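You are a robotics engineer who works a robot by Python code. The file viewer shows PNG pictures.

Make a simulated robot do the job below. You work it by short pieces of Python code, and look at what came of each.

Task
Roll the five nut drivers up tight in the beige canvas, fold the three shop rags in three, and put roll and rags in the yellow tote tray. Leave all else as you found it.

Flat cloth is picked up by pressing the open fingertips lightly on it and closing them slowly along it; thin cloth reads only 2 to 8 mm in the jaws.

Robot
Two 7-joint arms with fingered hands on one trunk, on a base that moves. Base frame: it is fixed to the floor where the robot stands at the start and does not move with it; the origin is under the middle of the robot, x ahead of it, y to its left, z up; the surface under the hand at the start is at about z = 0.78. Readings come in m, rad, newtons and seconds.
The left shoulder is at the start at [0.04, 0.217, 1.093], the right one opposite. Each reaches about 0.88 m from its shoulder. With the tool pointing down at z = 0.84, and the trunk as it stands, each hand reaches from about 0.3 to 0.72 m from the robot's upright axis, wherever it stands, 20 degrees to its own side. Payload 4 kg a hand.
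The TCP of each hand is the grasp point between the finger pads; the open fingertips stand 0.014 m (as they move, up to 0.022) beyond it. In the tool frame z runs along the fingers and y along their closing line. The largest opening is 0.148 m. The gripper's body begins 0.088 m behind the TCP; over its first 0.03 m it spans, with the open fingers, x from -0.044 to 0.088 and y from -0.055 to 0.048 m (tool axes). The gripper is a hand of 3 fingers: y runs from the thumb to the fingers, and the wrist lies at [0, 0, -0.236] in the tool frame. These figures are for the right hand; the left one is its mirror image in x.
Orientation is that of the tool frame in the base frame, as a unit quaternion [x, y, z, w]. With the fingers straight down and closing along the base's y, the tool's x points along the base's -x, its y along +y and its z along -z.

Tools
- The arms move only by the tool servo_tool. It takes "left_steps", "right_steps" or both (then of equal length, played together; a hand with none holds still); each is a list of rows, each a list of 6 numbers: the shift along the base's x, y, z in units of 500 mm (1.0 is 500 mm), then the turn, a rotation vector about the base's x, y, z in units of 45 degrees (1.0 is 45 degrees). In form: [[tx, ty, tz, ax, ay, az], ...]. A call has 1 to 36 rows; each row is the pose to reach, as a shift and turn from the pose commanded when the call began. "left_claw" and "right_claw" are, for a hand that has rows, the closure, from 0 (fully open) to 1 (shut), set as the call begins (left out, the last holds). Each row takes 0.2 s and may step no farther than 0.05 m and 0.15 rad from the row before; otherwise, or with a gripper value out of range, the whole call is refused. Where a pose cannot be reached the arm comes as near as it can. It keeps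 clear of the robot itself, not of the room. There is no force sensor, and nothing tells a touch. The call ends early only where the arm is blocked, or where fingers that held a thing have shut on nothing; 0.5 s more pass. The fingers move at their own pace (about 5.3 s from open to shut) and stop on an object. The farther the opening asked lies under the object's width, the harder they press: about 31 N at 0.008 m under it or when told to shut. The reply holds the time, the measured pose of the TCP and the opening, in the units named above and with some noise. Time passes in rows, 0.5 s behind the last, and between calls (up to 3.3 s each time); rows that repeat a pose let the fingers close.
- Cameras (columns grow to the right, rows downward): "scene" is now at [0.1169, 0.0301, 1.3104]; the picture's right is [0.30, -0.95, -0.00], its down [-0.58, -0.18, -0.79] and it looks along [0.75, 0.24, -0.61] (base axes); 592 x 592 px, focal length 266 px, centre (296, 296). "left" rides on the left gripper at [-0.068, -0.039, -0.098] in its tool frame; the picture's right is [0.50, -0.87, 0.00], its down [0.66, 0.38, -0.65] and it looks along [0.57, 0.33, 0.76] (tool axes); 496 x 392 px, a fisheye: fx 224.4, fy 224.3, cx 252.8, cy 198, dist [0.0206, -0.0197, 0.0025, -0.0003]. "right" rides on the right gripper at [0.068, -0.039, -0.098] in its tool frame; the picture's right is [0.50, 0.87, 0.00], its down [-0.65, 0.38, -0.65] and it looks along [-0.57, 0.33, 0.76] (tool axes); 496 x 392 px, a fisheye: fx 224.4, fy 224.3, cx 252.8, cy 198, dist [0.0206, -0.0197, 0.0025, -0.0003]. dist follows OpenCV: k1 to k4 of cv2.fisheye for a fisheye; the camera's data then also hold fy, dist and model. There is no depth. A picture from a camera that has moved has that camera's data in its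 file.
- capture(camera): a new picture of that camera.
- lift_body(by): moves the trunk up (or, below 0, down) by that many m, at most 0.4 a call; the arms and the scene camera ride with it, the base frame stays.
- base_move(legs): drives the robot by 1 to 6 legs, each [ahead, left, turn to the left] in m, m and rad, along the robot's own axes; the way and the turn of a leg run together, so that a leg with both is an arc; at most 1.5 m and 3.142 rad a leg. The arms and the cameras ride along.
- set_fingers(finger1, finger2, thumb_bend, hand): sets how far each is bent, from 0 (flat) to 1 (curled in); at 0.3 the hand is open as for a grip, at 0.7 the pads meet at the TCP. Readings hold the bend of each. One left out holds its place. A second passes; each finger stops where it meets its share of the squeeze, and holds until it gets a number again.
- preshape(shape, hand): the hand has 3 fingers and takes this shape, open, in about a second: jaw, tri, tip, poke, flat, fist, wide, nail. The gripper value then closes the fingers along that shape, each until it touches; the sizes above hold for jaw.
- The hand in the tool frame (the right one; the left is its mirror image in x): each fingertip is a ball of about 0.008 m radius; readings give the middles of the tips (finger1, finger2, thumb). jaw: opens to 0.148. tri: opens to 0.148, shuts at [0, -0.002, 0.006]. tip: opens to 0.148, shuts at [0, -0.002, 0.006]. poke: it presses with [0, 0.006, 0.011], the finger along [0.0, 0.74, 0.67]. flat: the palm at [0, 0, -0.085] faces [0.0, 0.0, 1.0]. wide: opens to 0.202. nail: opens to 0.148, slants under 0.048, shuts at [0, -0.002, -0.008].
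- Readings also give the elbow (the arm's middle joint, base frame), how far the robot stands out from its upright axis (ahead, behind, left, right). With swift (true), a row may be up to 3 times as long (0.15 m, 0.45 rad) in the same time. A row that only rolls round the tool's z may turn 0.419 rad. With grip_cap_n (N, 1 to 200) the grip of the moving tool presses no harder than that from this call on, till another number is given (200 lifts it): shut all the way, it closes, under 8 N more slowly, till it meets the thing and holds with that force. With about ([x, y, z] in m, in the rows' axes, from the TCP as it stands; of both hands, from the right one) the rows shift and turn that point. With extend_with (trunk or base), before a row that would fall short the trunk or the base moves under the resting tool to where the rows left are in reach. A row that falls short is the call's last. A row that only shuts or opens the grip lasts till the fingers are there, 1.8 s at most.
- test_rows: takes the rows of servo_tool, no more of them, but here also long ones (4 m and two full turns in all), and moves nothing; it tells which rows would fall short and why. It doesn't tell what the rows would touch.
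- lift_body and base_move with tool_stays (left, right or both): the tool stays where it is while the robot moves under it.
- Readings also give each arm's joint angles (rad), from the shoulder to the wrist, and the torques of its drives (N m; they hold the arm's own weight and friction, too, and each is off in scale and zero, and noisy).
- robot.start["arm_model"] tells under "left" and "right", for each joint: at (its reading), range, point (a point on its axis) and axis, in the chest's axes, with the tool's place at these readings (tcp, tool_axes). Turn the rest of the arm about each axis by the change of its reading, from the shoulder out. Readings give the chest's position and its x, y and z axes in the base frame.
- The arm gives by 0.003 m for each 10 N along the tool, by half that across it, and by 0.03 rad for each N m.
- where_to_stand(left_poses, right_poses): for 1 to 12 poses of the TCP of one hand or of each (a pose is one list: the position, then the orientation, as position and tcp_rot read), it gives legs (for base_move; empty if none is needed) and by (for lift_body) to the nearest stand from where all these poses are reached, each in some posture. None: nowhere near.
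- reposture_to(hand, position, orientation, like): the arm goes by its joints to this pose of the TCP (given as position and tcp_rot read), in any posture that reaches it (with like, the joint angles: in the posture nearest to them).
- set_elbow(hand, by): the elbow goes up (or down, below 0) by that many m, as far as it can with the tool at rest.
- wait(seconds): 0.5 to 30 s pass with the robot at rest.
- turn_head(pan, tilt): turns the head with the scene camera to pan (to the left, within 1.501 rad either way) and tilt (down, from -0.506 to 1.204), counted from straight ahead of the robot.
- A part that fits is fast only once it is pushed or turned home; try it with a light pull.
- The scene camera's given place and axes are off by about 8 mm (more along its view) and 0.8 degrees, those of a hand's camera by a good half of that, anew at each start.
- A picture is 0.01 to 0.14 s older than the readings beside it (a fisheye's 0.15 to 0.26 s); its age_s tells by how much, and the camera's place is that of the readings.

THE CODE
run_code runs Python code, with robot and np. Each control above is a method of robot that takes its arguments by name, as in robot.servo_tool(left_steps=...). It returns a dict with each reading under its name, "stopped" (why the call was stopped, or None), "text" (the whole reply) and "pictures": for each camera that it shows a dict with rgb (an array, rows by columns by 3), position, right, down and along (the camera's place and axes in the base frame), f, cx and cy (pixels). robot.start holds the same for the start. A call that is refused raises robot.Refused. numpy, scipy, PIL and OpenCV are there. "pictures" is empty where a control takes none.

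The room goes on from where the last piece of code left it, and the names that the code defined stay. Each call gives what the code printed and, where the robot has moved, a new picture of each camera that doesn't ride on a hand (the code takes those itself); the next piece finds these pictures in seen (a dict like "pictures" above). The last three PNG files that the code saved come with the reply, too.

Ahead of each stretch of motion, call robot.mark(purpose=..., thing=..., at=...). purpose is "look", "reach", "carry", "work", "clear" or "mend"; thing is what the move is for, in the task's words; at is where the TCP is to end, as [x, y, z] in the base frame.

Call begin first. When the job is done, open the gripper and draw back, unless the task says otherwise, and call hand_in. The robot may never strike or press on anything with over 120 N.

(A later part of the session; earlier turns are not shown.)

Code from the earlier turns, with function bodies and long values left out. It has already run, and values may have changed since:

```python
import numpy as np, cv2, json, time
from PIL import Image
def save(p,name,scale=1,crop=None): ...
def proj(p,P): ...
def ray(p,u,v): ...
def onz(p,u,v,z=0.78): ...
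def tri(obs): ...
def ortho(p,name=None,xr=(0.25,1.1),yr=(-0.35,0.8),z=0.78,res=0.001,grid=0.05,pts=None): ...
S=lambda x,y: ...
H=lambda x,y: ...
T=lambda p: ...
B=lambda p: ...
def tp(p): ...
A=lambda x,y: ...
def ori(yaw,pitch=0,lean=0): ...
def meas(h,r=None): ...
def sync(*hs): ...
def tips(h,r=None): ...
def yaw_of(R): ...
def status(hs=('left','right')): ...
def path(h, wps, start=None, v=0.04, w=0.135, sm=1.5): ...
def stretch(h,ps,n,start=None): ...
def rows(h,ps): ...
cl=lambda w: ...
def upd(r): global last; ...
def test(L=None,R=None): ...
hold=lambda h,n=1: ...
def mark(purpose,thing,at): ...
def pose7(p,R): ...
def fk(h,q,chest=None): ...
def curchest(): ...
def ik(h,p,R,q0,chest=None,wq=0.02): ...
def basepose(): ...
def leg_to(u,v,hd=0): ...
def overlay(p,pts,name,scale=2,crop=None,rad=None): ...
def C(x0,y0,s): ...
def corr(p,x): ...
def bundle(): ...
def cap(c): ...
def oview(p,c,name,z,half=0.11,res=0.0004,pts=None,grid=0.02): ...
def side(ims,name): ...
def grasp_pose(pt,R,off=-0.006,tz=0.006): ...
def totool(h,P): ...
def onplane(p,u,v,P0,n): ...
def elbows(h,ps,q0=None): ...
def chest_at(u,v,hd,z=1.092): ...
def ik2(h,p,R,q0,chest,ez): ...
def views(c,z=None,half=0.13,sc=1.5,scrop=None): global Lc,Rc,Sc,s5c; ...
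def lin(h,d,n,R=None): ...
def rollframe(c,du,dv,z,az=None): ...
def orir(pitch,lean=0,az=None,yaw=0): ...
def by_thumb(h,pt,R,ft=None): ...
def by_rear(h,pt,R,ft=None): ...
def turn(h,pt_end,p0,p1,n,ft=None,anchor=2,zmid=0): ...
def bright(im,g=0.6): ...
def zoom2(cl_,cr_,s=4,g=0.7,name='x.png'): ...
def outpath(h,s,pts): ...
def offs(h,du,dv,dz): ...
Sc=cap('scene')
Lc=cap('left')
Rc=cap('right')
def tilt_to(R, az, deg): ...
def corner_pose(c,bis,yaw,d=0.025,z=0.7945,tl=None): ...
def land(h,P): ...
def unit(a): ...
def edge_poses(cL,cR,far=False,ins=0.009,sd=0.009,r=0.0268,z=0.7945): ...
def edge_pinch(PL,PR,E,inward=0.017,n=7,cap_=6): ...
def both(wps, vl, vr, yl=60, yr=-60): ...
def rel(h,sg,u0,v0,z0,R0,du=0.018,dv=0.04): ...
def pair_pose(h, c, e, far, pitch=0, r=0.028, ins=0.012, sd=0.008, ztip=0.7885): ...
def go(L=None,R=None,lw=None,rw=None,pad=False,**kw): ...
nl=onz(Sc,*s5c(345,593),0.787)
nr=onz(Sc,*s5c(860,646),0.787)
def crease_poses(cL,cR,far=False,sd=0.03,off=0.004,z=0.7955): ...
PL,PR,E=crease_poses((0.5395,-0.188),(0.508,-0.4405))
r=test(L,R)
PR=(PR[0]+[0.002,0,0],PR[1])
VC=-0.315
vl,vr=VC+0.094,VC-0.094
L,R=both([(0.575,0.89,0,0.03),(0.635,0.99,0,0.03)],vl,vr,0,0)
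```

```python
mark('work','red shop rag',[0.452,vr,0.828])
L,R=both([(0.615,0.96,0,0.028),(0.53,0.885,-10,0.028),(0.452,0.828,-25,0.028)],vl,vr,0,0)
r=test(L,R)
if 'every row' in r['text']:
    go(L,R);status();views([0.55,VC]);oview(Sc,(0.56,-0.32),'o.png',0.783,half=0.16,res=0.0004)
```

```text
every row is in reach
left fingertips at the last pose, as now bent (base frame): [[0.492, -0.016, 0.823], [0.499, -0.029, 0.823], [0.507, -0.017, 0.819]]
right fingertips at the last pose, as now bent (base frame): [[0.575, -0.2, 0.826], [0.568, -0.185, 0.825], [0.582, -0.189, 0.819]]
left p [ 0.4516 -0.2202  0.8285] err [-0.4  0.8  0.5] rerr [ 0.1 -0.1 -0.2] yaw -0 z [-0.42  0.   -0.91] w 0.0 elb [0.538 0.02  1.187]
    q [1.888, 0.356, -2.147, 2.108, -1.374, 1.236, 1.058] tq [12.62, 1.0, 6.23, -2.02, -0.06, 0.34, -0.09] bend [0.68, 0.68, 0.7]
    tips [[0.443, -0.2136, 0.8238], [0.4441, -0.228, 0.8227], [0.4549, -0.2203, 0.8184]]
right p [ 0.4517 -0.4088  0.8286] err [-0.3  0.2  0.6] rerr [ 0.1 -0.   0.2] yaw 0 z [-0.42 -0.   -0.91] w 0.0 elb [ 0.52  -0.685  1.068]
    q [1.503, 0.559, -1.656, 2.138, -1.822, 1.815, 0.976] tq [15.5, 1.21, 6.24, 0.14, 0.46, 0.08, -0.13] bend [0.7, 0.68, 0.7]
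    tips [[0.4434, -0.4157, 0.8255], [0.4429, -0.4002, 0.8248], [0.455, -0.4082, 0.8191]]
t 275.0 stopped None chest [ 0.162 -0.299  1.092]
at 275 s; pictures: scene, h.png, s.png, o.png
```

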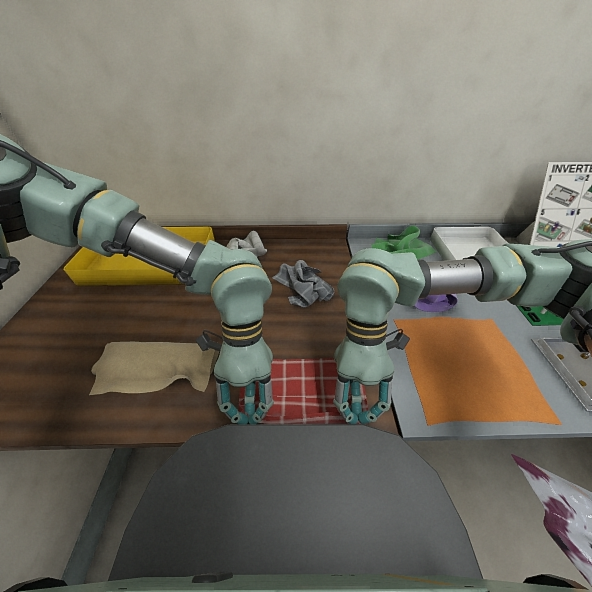

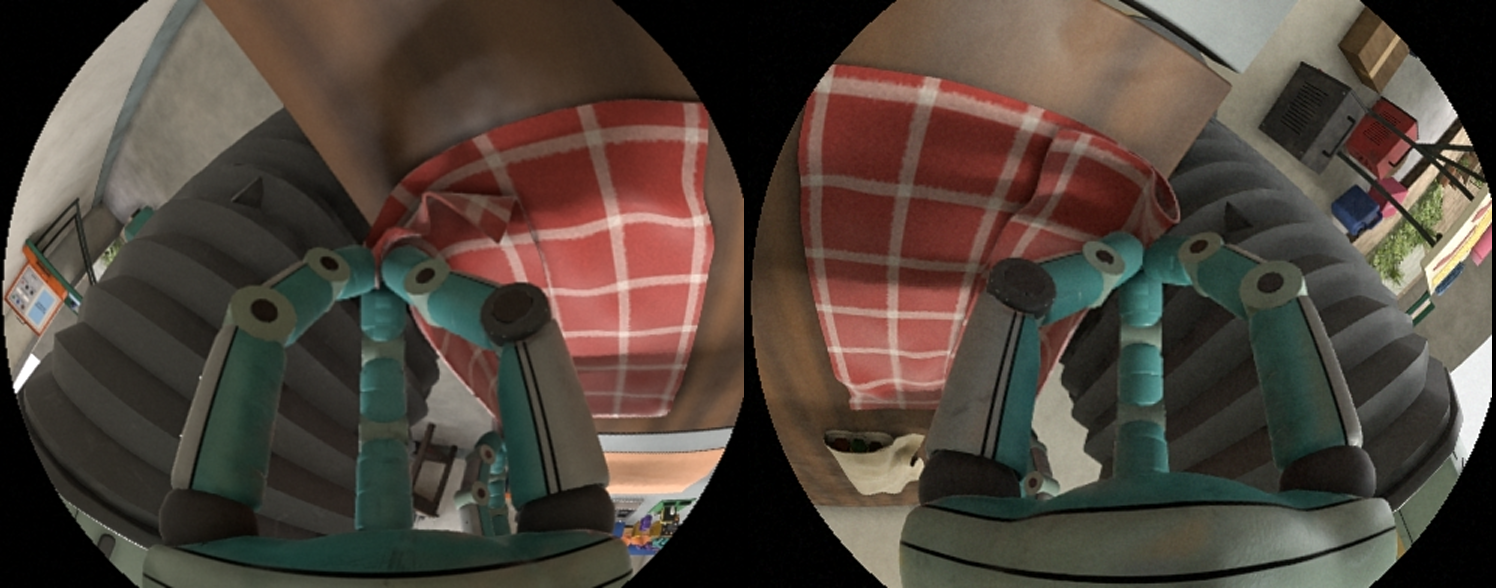

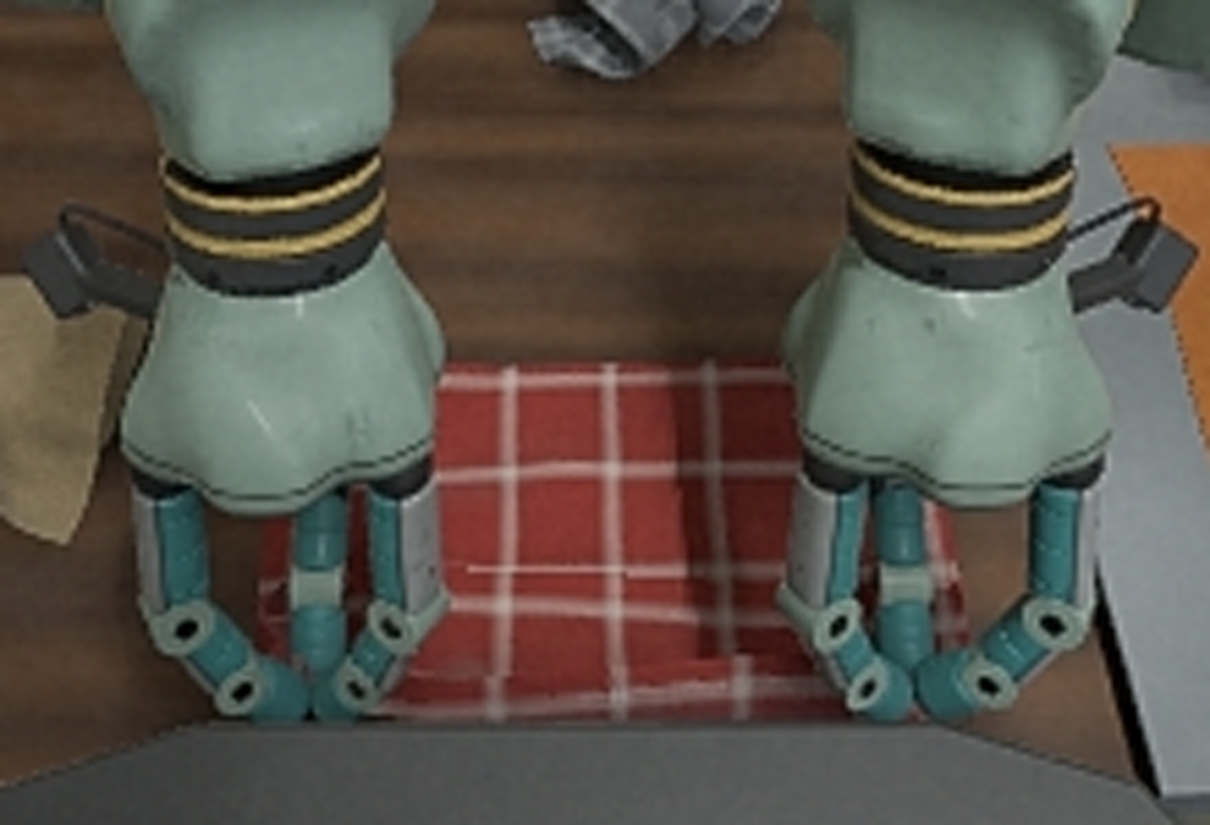

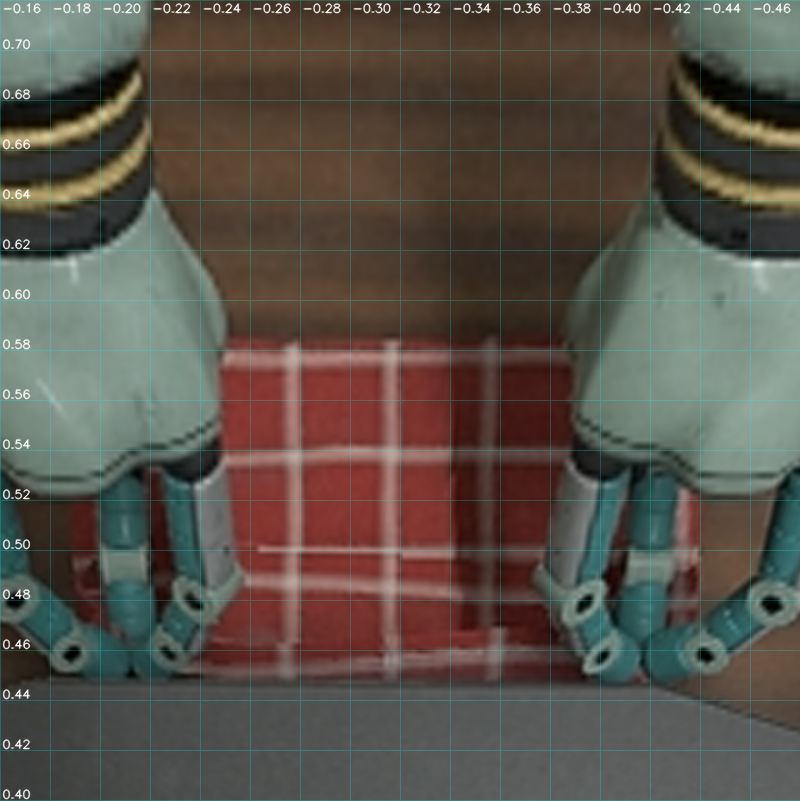

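```python
mark('work','red shop rag',[0.58,vr,0.814])
L,R=both([(0.475,0.848,-26,0.02),(0.51,0.857,-29,0.02),(0.55,0.845,-32,0.02),(0.58,0.814,-35,0.02)],vl,vr,0,0)
r=test(L,R)
if 'every row' in r['text']:
    go(L,R);status();views([0.55,VC]);oview(Sc,(0.56,-0.32),'o.png',0.787,half=0.16,res=0.0004)
```

```text
every row is in reach
left fingertips at the last pose, as now bent (base frame): [[0.608, 0.036, 0.811], [0.615, 0.023, 0.811], [0.622, 0.034, 0.804]]
right fingertips at the last pose, as now bent (base frame): [[0.691, -0.148, 0.813], [0.684, -0.134, 0.812], [0.698, -0.137, 0.805]]
left p [ 0.5801 -0.2204  0.8141] err [0.1 0.6 0.1] rerr [ 0.1 -0.  -0.2] yaw -0 z [-0.57  0.   -0.82] w 0.0 elb [ 0.557 -0.027  1.142]
    q [1.756, 0.223, -2.199, 1.386, -1.25, 1.698, 0.323] tq [16.65, 0.5, 5.79, -2.96, -0.17, 0.5, -0.05] bend [0.68, 0.68, 0.7]
    tips [[0.5709, -0.2138, 0.811], [0.5718, -0.2282, 0.8097], [0.5816, -0.2205, 0.8035]]
right p [ 0.5799 -0.4086  0.8147] err [-0.1  0.4  0.7] rerr [-0.4 -0.2  0.2] yaw -0 z [-0.57 -0.01 -0.82] w 0.0 elb [ 0.547 -0.623  1.081]
    q [1.559, 0.37, -1.824, 1.414, -1.709, 2.025, 0.311] tq [19.33, 0.2, 5.61, -0.6, 0.37, 0.16, -0.04] bend [0.7, 0.68, 0.7]
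    tips [[0.5711, -0.4155, 0.8132], [0.5705, -0.4, 0.8124], [0.5815, -0.4081, 0.8048]]
t 277.5 stopped None chest [ 0.163 -0.299  1.092]
at 278 s; pictures: scene, h.png, s.png, o.png
```

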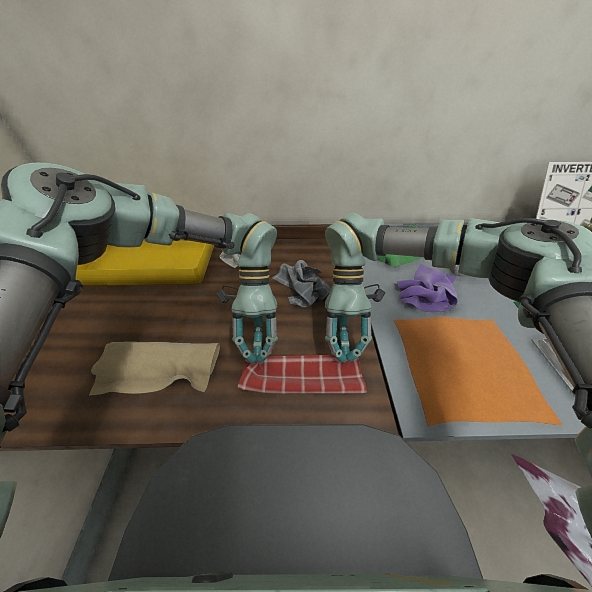

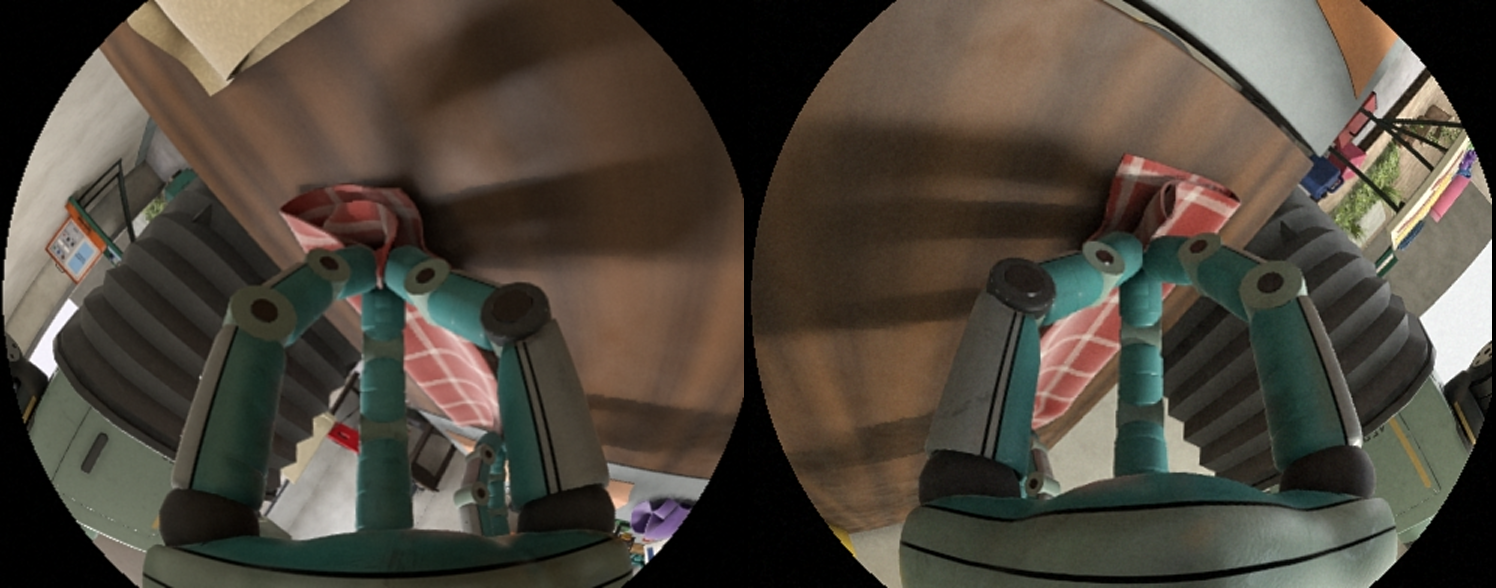

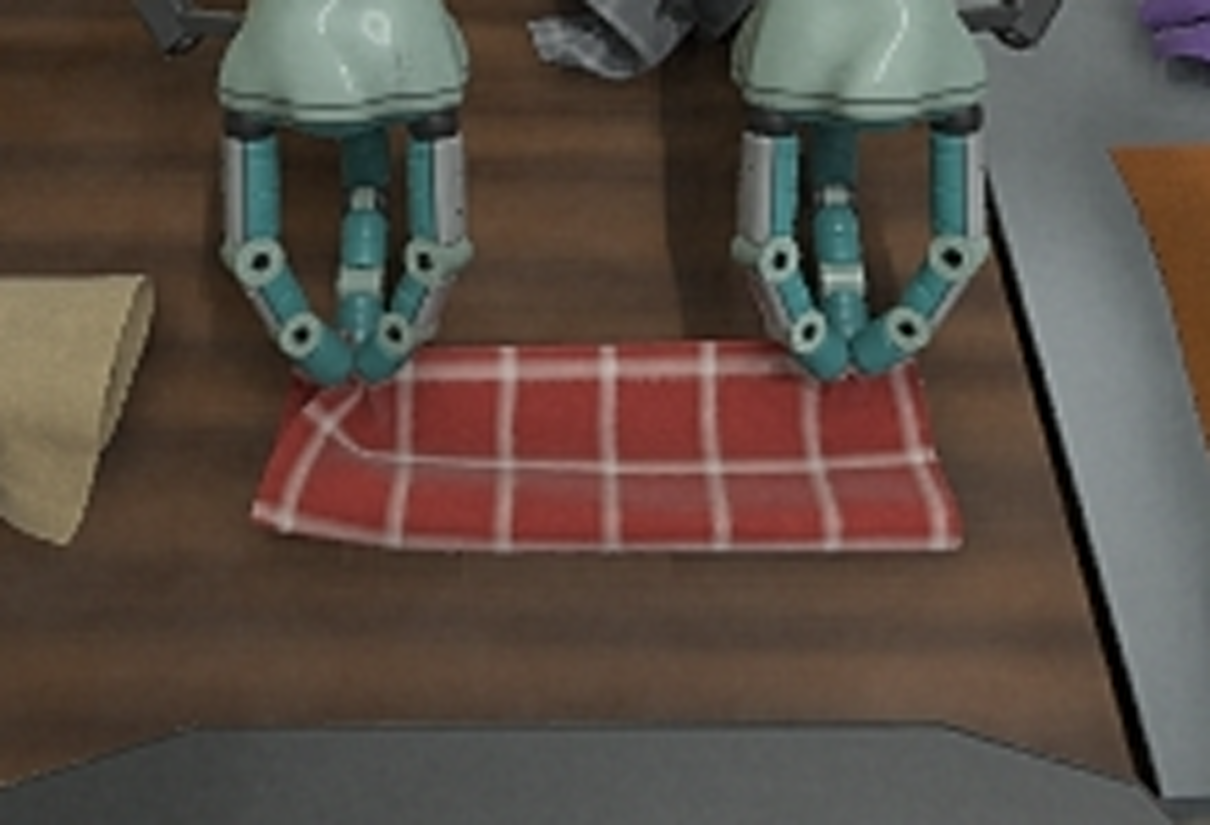

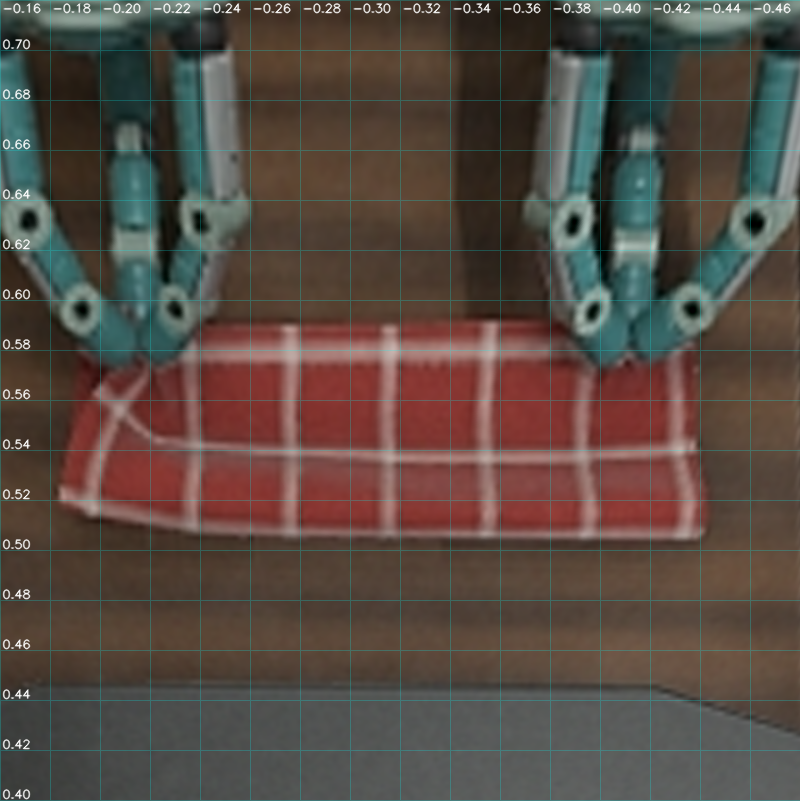

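```python
mark('clear','red shop rag',[0.70,-0.42,0.90])
wl=[((0.582,vl,0.815),None,0.001),((0.59,vl,0.822),None,0.004),((0.605,vl,0.85),ori(0,-28),0.02),((0.70,-0.215,0.905),ori(0,0))]
wr=[((0.582,vr,0.815),None,0.001),((0.59,vr,0.822),None,0.004),((0.605,vr,0.85),ori(0,-28),0.02),((0.70,-0.42,0.905),ori(0,0))]
L=path('left',wl,sm=1);R=path('right',wr,sm=1);print(len(L))
go(L,R,lw=0.04,rw=0.04);status();views([0.70,VC]);oview(Sc,(0.56,-0.32),'o.png',0.787,half=0.16,res=0.0004);
```

```text
12
left p [ 0.7001 -0.2143  0.9052] err [0.1 0.7 0.2] rerr [ 0.1 -0.1 -0.2] yaw -0 z [ 0.  0. -1.] w 0.0408 elb [ 0.527 -0.009  1.236]
    q [2.03, 0.272, -2.176, 1.497, -1.459, 1.395, 0.592] tq [16.51, 1.85, 5.94, -3.9, -0.48, 0.0, -0.07] bend [0.59, 0.59, 0.59]
    tips [[0.6861, -0.1906, 0.8993], [0.686, -0.2382, 0.8987], [0.7276, -0.2152, 0.8987]]
right p [ 0.7011 -0.4194  0.9055] err [1.1 0.6 0.5] rerr [-0.4 -0.1  0.1] yaw 0 z [ 0.   -0.01 -1.  ] w 0.0387 elb [ 0.533 -0.644  1.16 ]
    q [1.782, 0.436, -1.747, 1.52, -1.951, 1.812, 0.487] tq [20.35, 0.96, 6.58, -0.53, -0.04, -0.28, -0.05] bend [0.59, 0.59, 0.6]
    tips [[0.6869, -0.4436, 0.8997], [0.6875, -0.3952, 0.8988], [0.7286, -0.4191, 0.9001]]
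t 281.2 stopped None chest [ 0.163 -0.299  1.092]
at 281 s; pictures: scene, h.png, s.png, o.png
```

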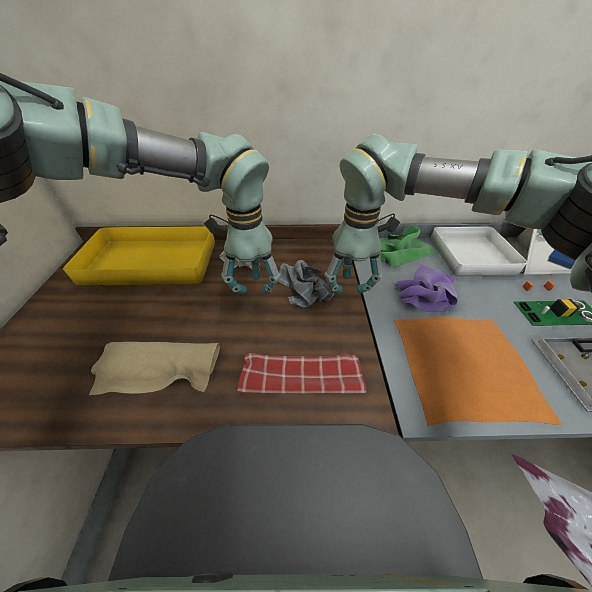

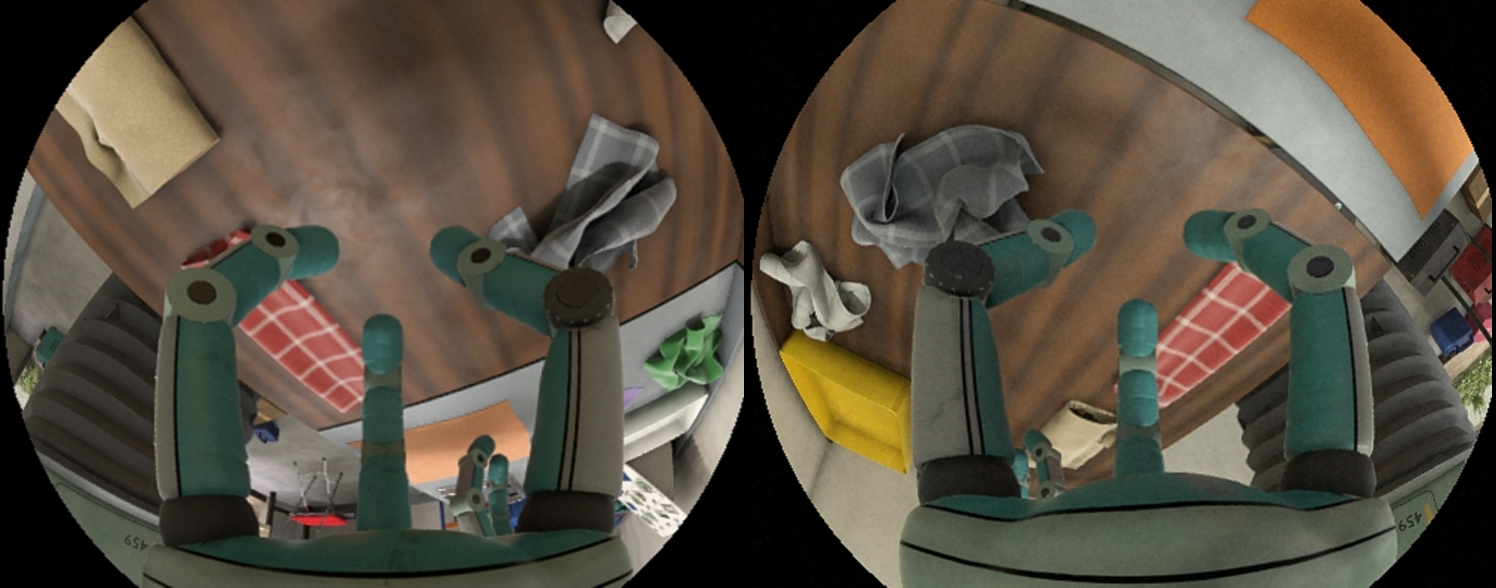

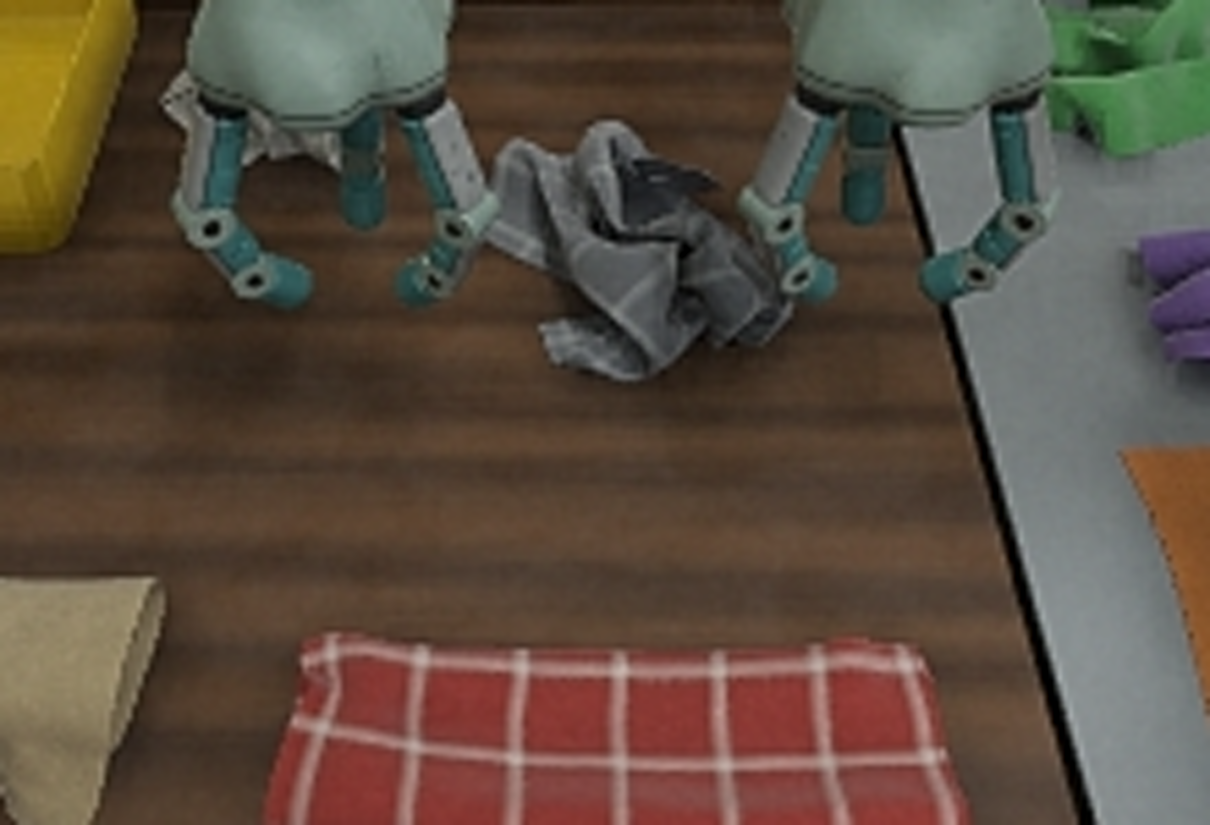

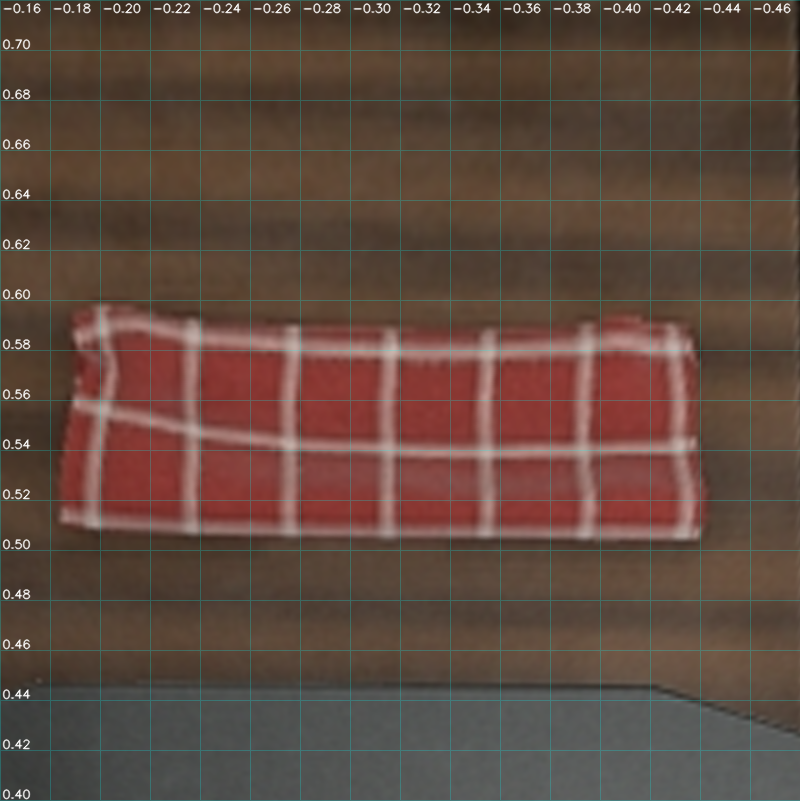

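```python
def zoom(p,name,crop,s,g=0.7,sharp=1.0):
    x0,y0,x1,y1=crop;im=p['rgb'][y0:y1,x0:x1].astype(np.float32)
    lo,hi=np.percentile(im,[1,99.7]);im=np.clip((im-lo)/(hi-lo),0,1)**g*255
    im=cv2.resize(im,None,fx=s,fy=s,interpolation=cv2.INTER_LANCZOS4)
    im=im+sharp*(im-cv2.GaussianBlur(im,(0,0),s*1.0))
    Image.fromarray(np.clip(im,0,255).astype(np.uint8)).save(name);return C(x0,y0,s)
G1=(Lc,Rc,Sc)
zl=zoom(Lc,'l.png',(315,65,465,200),7);zr=zoom(Rc,'r.png',(50,70,210,190),7);zs=zoom(Sc,'s.png',(268,252,343,315),14)
```

```text
at 281 s; pictures: l.png, r.png, s.png
```

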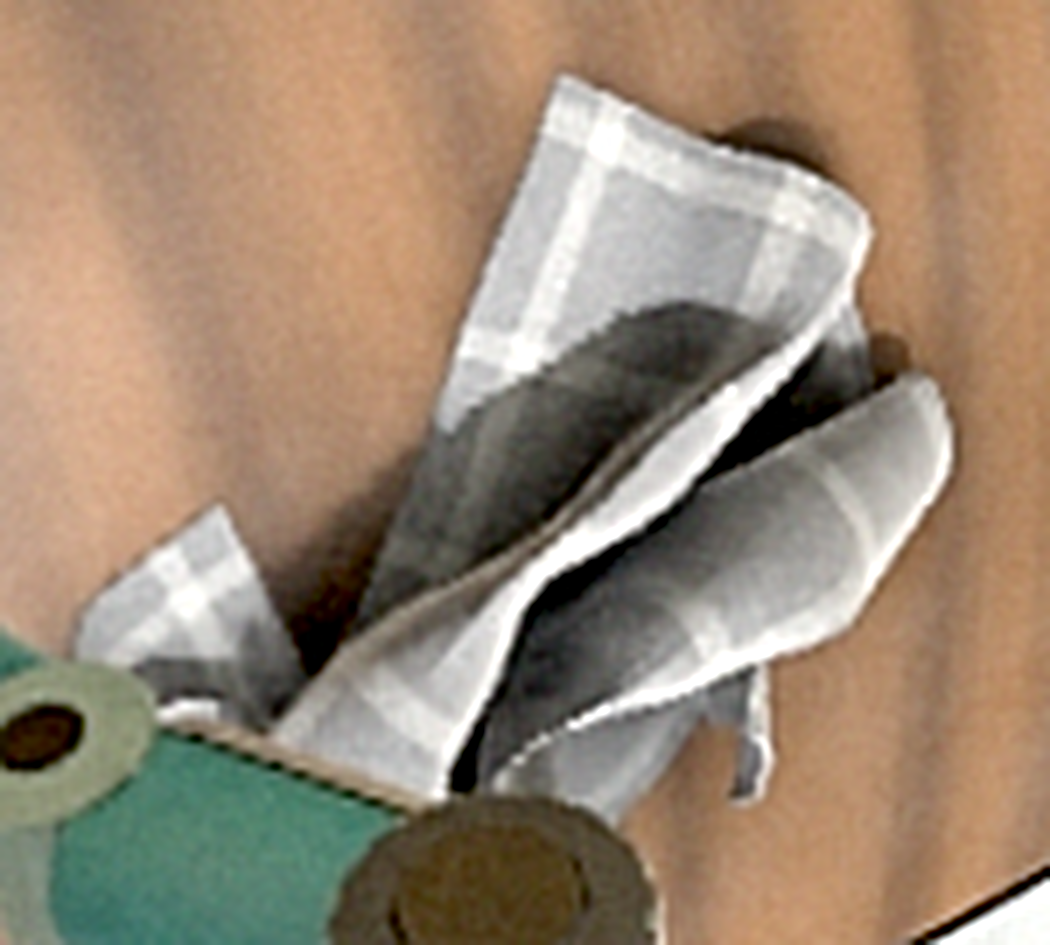

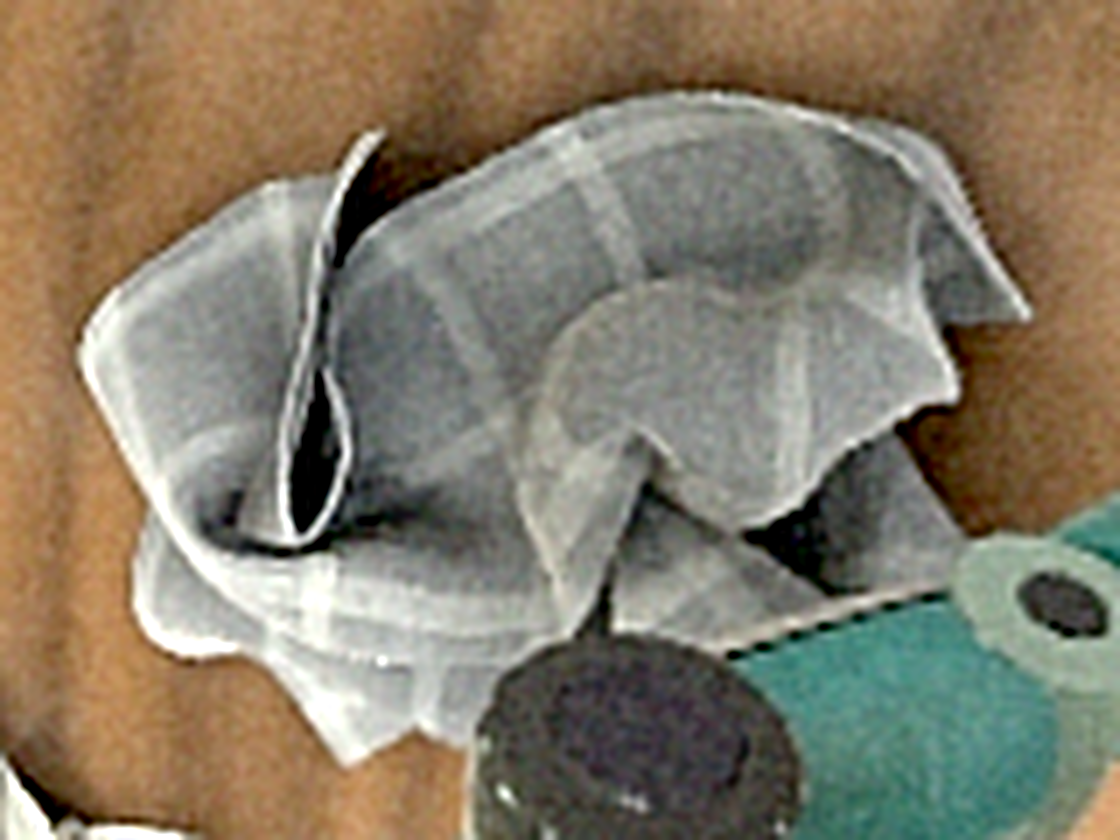

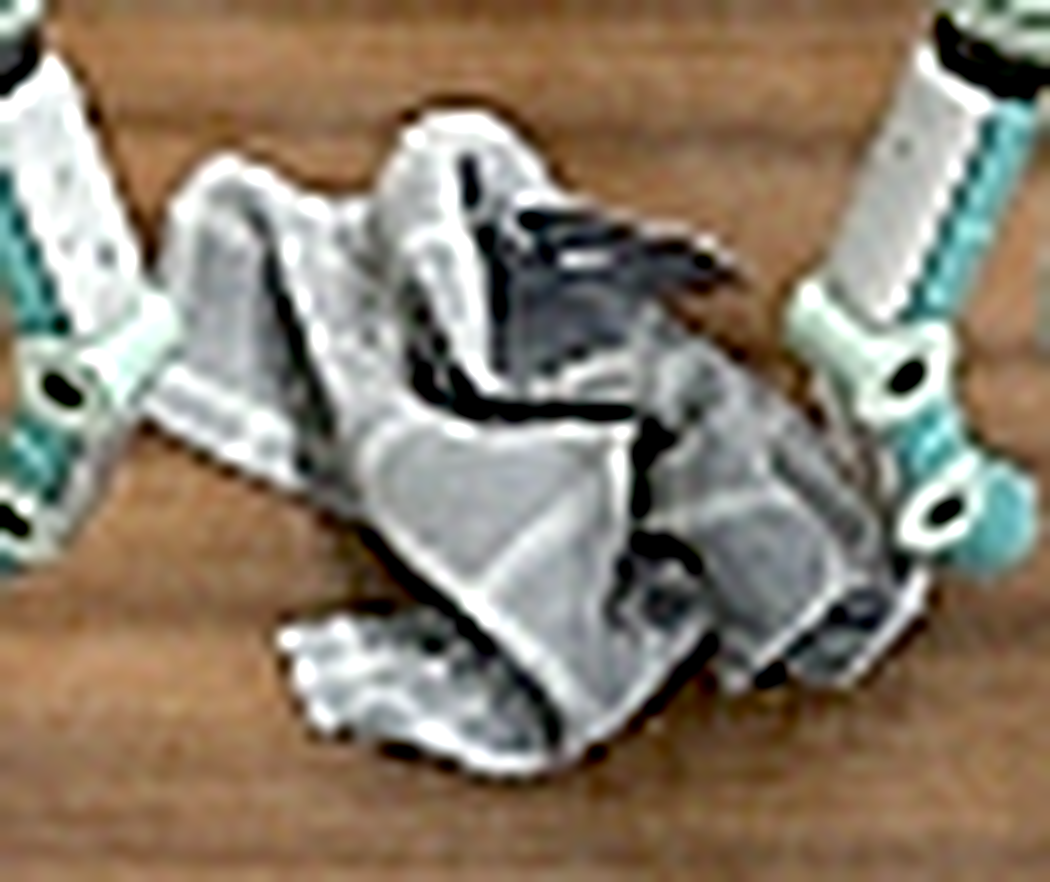

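```python
print('G1',tri([(Lc,*zl(562,72)),(Rc,*zr(347,768))]))
print('G1 on plane',onz(Lc,*zl(562,72),0.782),onz(Lc,*zl(605,138),0.782),onz(Lc,*zl(520,365),0.782))
print('wave1',tri([(Lc,*zl(865,215)),(Rc,*zr(160,645)),(Sc,*zs(230,160))]))
print('wave2',tri([(Lc,*zl(925,380)),(Rc,*zr(85,350)),(Sc,*zs(450,115))]))
print('G2',tri([(Lc,*zl(220,505)),(Sc,*zs(280,632))]))
print('G3',tri([(Lc,*zl(735,798)),(Rc,*zr(380,132)),(Sc,*zs(745,275))]))
print('G3 loop',tri([(Rc,*zr(300,540)),(Sc,*zs(515,215))]))
print('G4',tri([(Rc,*zr(1030,318)),(Sc,*zs(800,680))]),onz(Rc,*zr(1030,318),0.783))
print('peak',tri([(Rc,*zr(640,432)),(Sc,*zs(635,425))]))
a=oview(Lc,(0.82,-0.30),None,0.783,half=0.12,res=0.0004)
b=oview(Rc,(0.82,-0.30),None,0.80,half=0.12,res=0.0004)
side([bright(a),bright(b)],'o.png')
for h,p in(('left',(0.85,-0.262,0.795)),('right',(0.86,-0.365,0.81))):
    for pt in(0,6,10,14,20):
        print(h,pt,elbows(h,path(h,[(p,ori(-20 if h=='left' else 0,pt))]))[-1].round(3))
```

```text
G1 (array([ 0.8545, -0.2347,  0.7855]), [array([ 1.1, -0.2]), array([0.8, 0. ])])
G1 on plane [ 0.855  -0.2359  0.782 ] [ 0.8598 -0.2487  0.782 ] [ 0.8344 -0.2807  0.782 ]
wave1 (array([ 0.8925, -0.2668,  0.8051]), [array([-0.8,  1.9]), array([-0.1, -1.5]), array([-1.1, -0.4])])
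wave2 (array([ 0.9216, -0.3139,  0.7913]), [array([2.9, 1.8]), array([ 2.2, -1.4]), array([-1. ,  0.3])])
G2 (array([ 0.7764, -0.2821,  0.7815]), [array([-0.7, -0.4]), array([ 0.2, -0.2])])
G3 (array([ 0.8602, -0.377 ,  0.7993]), [array([ 0.6, -0.4]), array([1.2, 0.4]), array([ 0.2, -0.2])])
G3 loop (array([ 0.8445, -0.3272,  0.8302]), [array([ 1.7, -0.9]), array([-0.3, -0.7])])
G4 (array([ 0.7573, -0.3819,  0.7841]), [array([-1.7,  1.1]), array([0.7, 0.5])]) [ 0.7561 -0.3834  0.783 ]
peak (array([ 0.8032, -0.3511,  0.8081]), [array([-1. ,  0.6]), array([0.3, 0.4])])
left 0 [ 0.551 -0.18   1.058  0.014  0.08   1.522 -0.194 -2.182  0.19  -1.464  1.594 -0.463]
left 6 [ 0.549 -0.184  1.057  0.004  0.022  1.519 -0.204 -2.196  0.19  -1.462  1.536 -0.424]
left 10 [ 0.559 -0.15   1.082  0.     0.     1.588 -0.11  -2.19   0.478 -1.479  1.376 -0.197]
left 14 [ 0.563 -0.123  1.101  0.     0.     1.64  -0.036 -2.192  0.713 -1.535  1.227  0.021]
left 20 [ 0.564 -0.102  1.117  0.     0.     1.687  0.022 -2.218  0.932 -1.646  1.068  0.285]
right 0 [ 0.553 -0.435  1.066  0.015  0.09   1.508 -0.148 -1.704  0.19  -1.978  1.675 -0.173]
right 6 [ 0.552 -0.432  1.065  0.005  0.031  1.507 -0.157 -1.732  0.19  -1.956  1.614 -0.135]
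right 10 [ 0.558 -0.46   1.069  0.     0.     1.52  -0.079 -1.747  0.387 -1.968  1.552  0.016]
right 14 [ 0.562 -0.502  1.073  0.     0.     1.532  0.036 -1.739  0.672 -2.039  1.471  0.237]
right 20 [ 0.562 -0.535  1.073  0.     0.     1.531  0.127 -1.736  0.908 -2.154  1.385  0.453]
at 281 s; pictures: o.png
```

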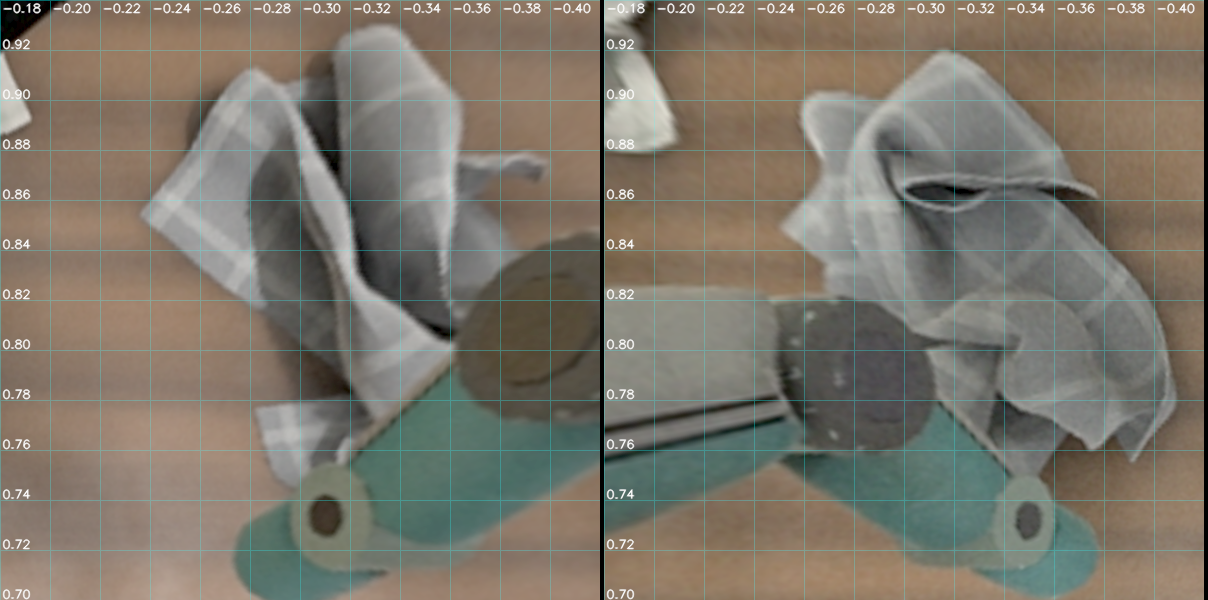

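```python
RL=tilt_to(ori(-30),-15,11)
cen=np.array([0.856,-0.2625,0.7908])   # centre of the three tips
PL=(cen-RL.apply([0,0,0.006]),RL)
print([(PL[0]+RL.apply(f)).round(4) for f in ([-0.0225,0.013,0.006],[0.0225,0.013,0.006],[0,-0.026,0.006])])
L=path('left',[((0.82,-0.24,0.86),RL),(PL[0]+[-0.008,0.01,0.03],RL,0.025)])
R=path('right',[((0.70,-0.43,0.89),ori(0))])
r=test(L,R)
if 'every row' in r['text']:
    mark('reach','grey shop rag',PL[0])
    go(L=L,lw=0.036);status();views([0.82,VC])
    oview(Lc,(0.85,-0.27),'o.png',0.783,half=0.07,res=0.0002,pts=land('left',PL))
```

```text
[array([ 0.8561, -0.2365,  0.7895]), array([ 0.8338, -0.2756,  0.7873]), array([ 0.8781, -0.2754,  0.7956])]
every row is in reach
left fingertips at the last pose, as now bent (base frame): [[0.867, 0.139, 0.82], [0.862, 0.091, 0.817], [0.905, 0.11, 0.826]]
right fingertips at the last pose, as now bent (base frame): [[0.811, -0.136, 0.885], [0.792, -0.092, 0.885], [0.84, -0.097, 0.885]]
left p [ 0.8476 -0.2519  0.8268] err [0.7 0.3 0.1] rerr [ 0.1 -0.2  0. ] yaw -30 z [ 0.19 -0.05 -0.98] w 0.0346 elb [ 0.563 -0.102  1.124]
    q [1.702, 0.021, -2.145, 0.759, -1.499, 1.307, -0.229] tq [20.33, 1.65, 4.72, -4.15, -0.52, -0.28, 0.06] bend [0.6, 0.6, 0.61]
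    tips [[0.8488, -0.2266, 0.8195], [0.8273, -0.2648, 0.8168], [0.8711, -0.2651, 0.8259]]
right p [ 0.7009 -0.4198  0.9055] err [0.9 0.2 0.5] rerr [-0.4 -0.1  0.1] yaw 0 z [ 0.   -0.01 -1.  ] w 0.0387 elb [ 0.532 -0.645  1.16 ]
    q [1.782, 0.436, -1.747, 1.524, -1.951, 1.812, 0.489] tq [19.57, -0.63, 6.31, -1.55, 0.0, -0.19, -0.1] bend [0.59, 0.59, 0.6]
    tips [[0.6868, -0.4439, 0.8997], [0.6873, -0.3955, 0.8988], [0.7284, -0.4195, 0.9001]]
t 284.0 stopped None chest [ 0.163 -0.299  1.092]
at 284 s; pictures: scene, h.png, s.png, o.png
```

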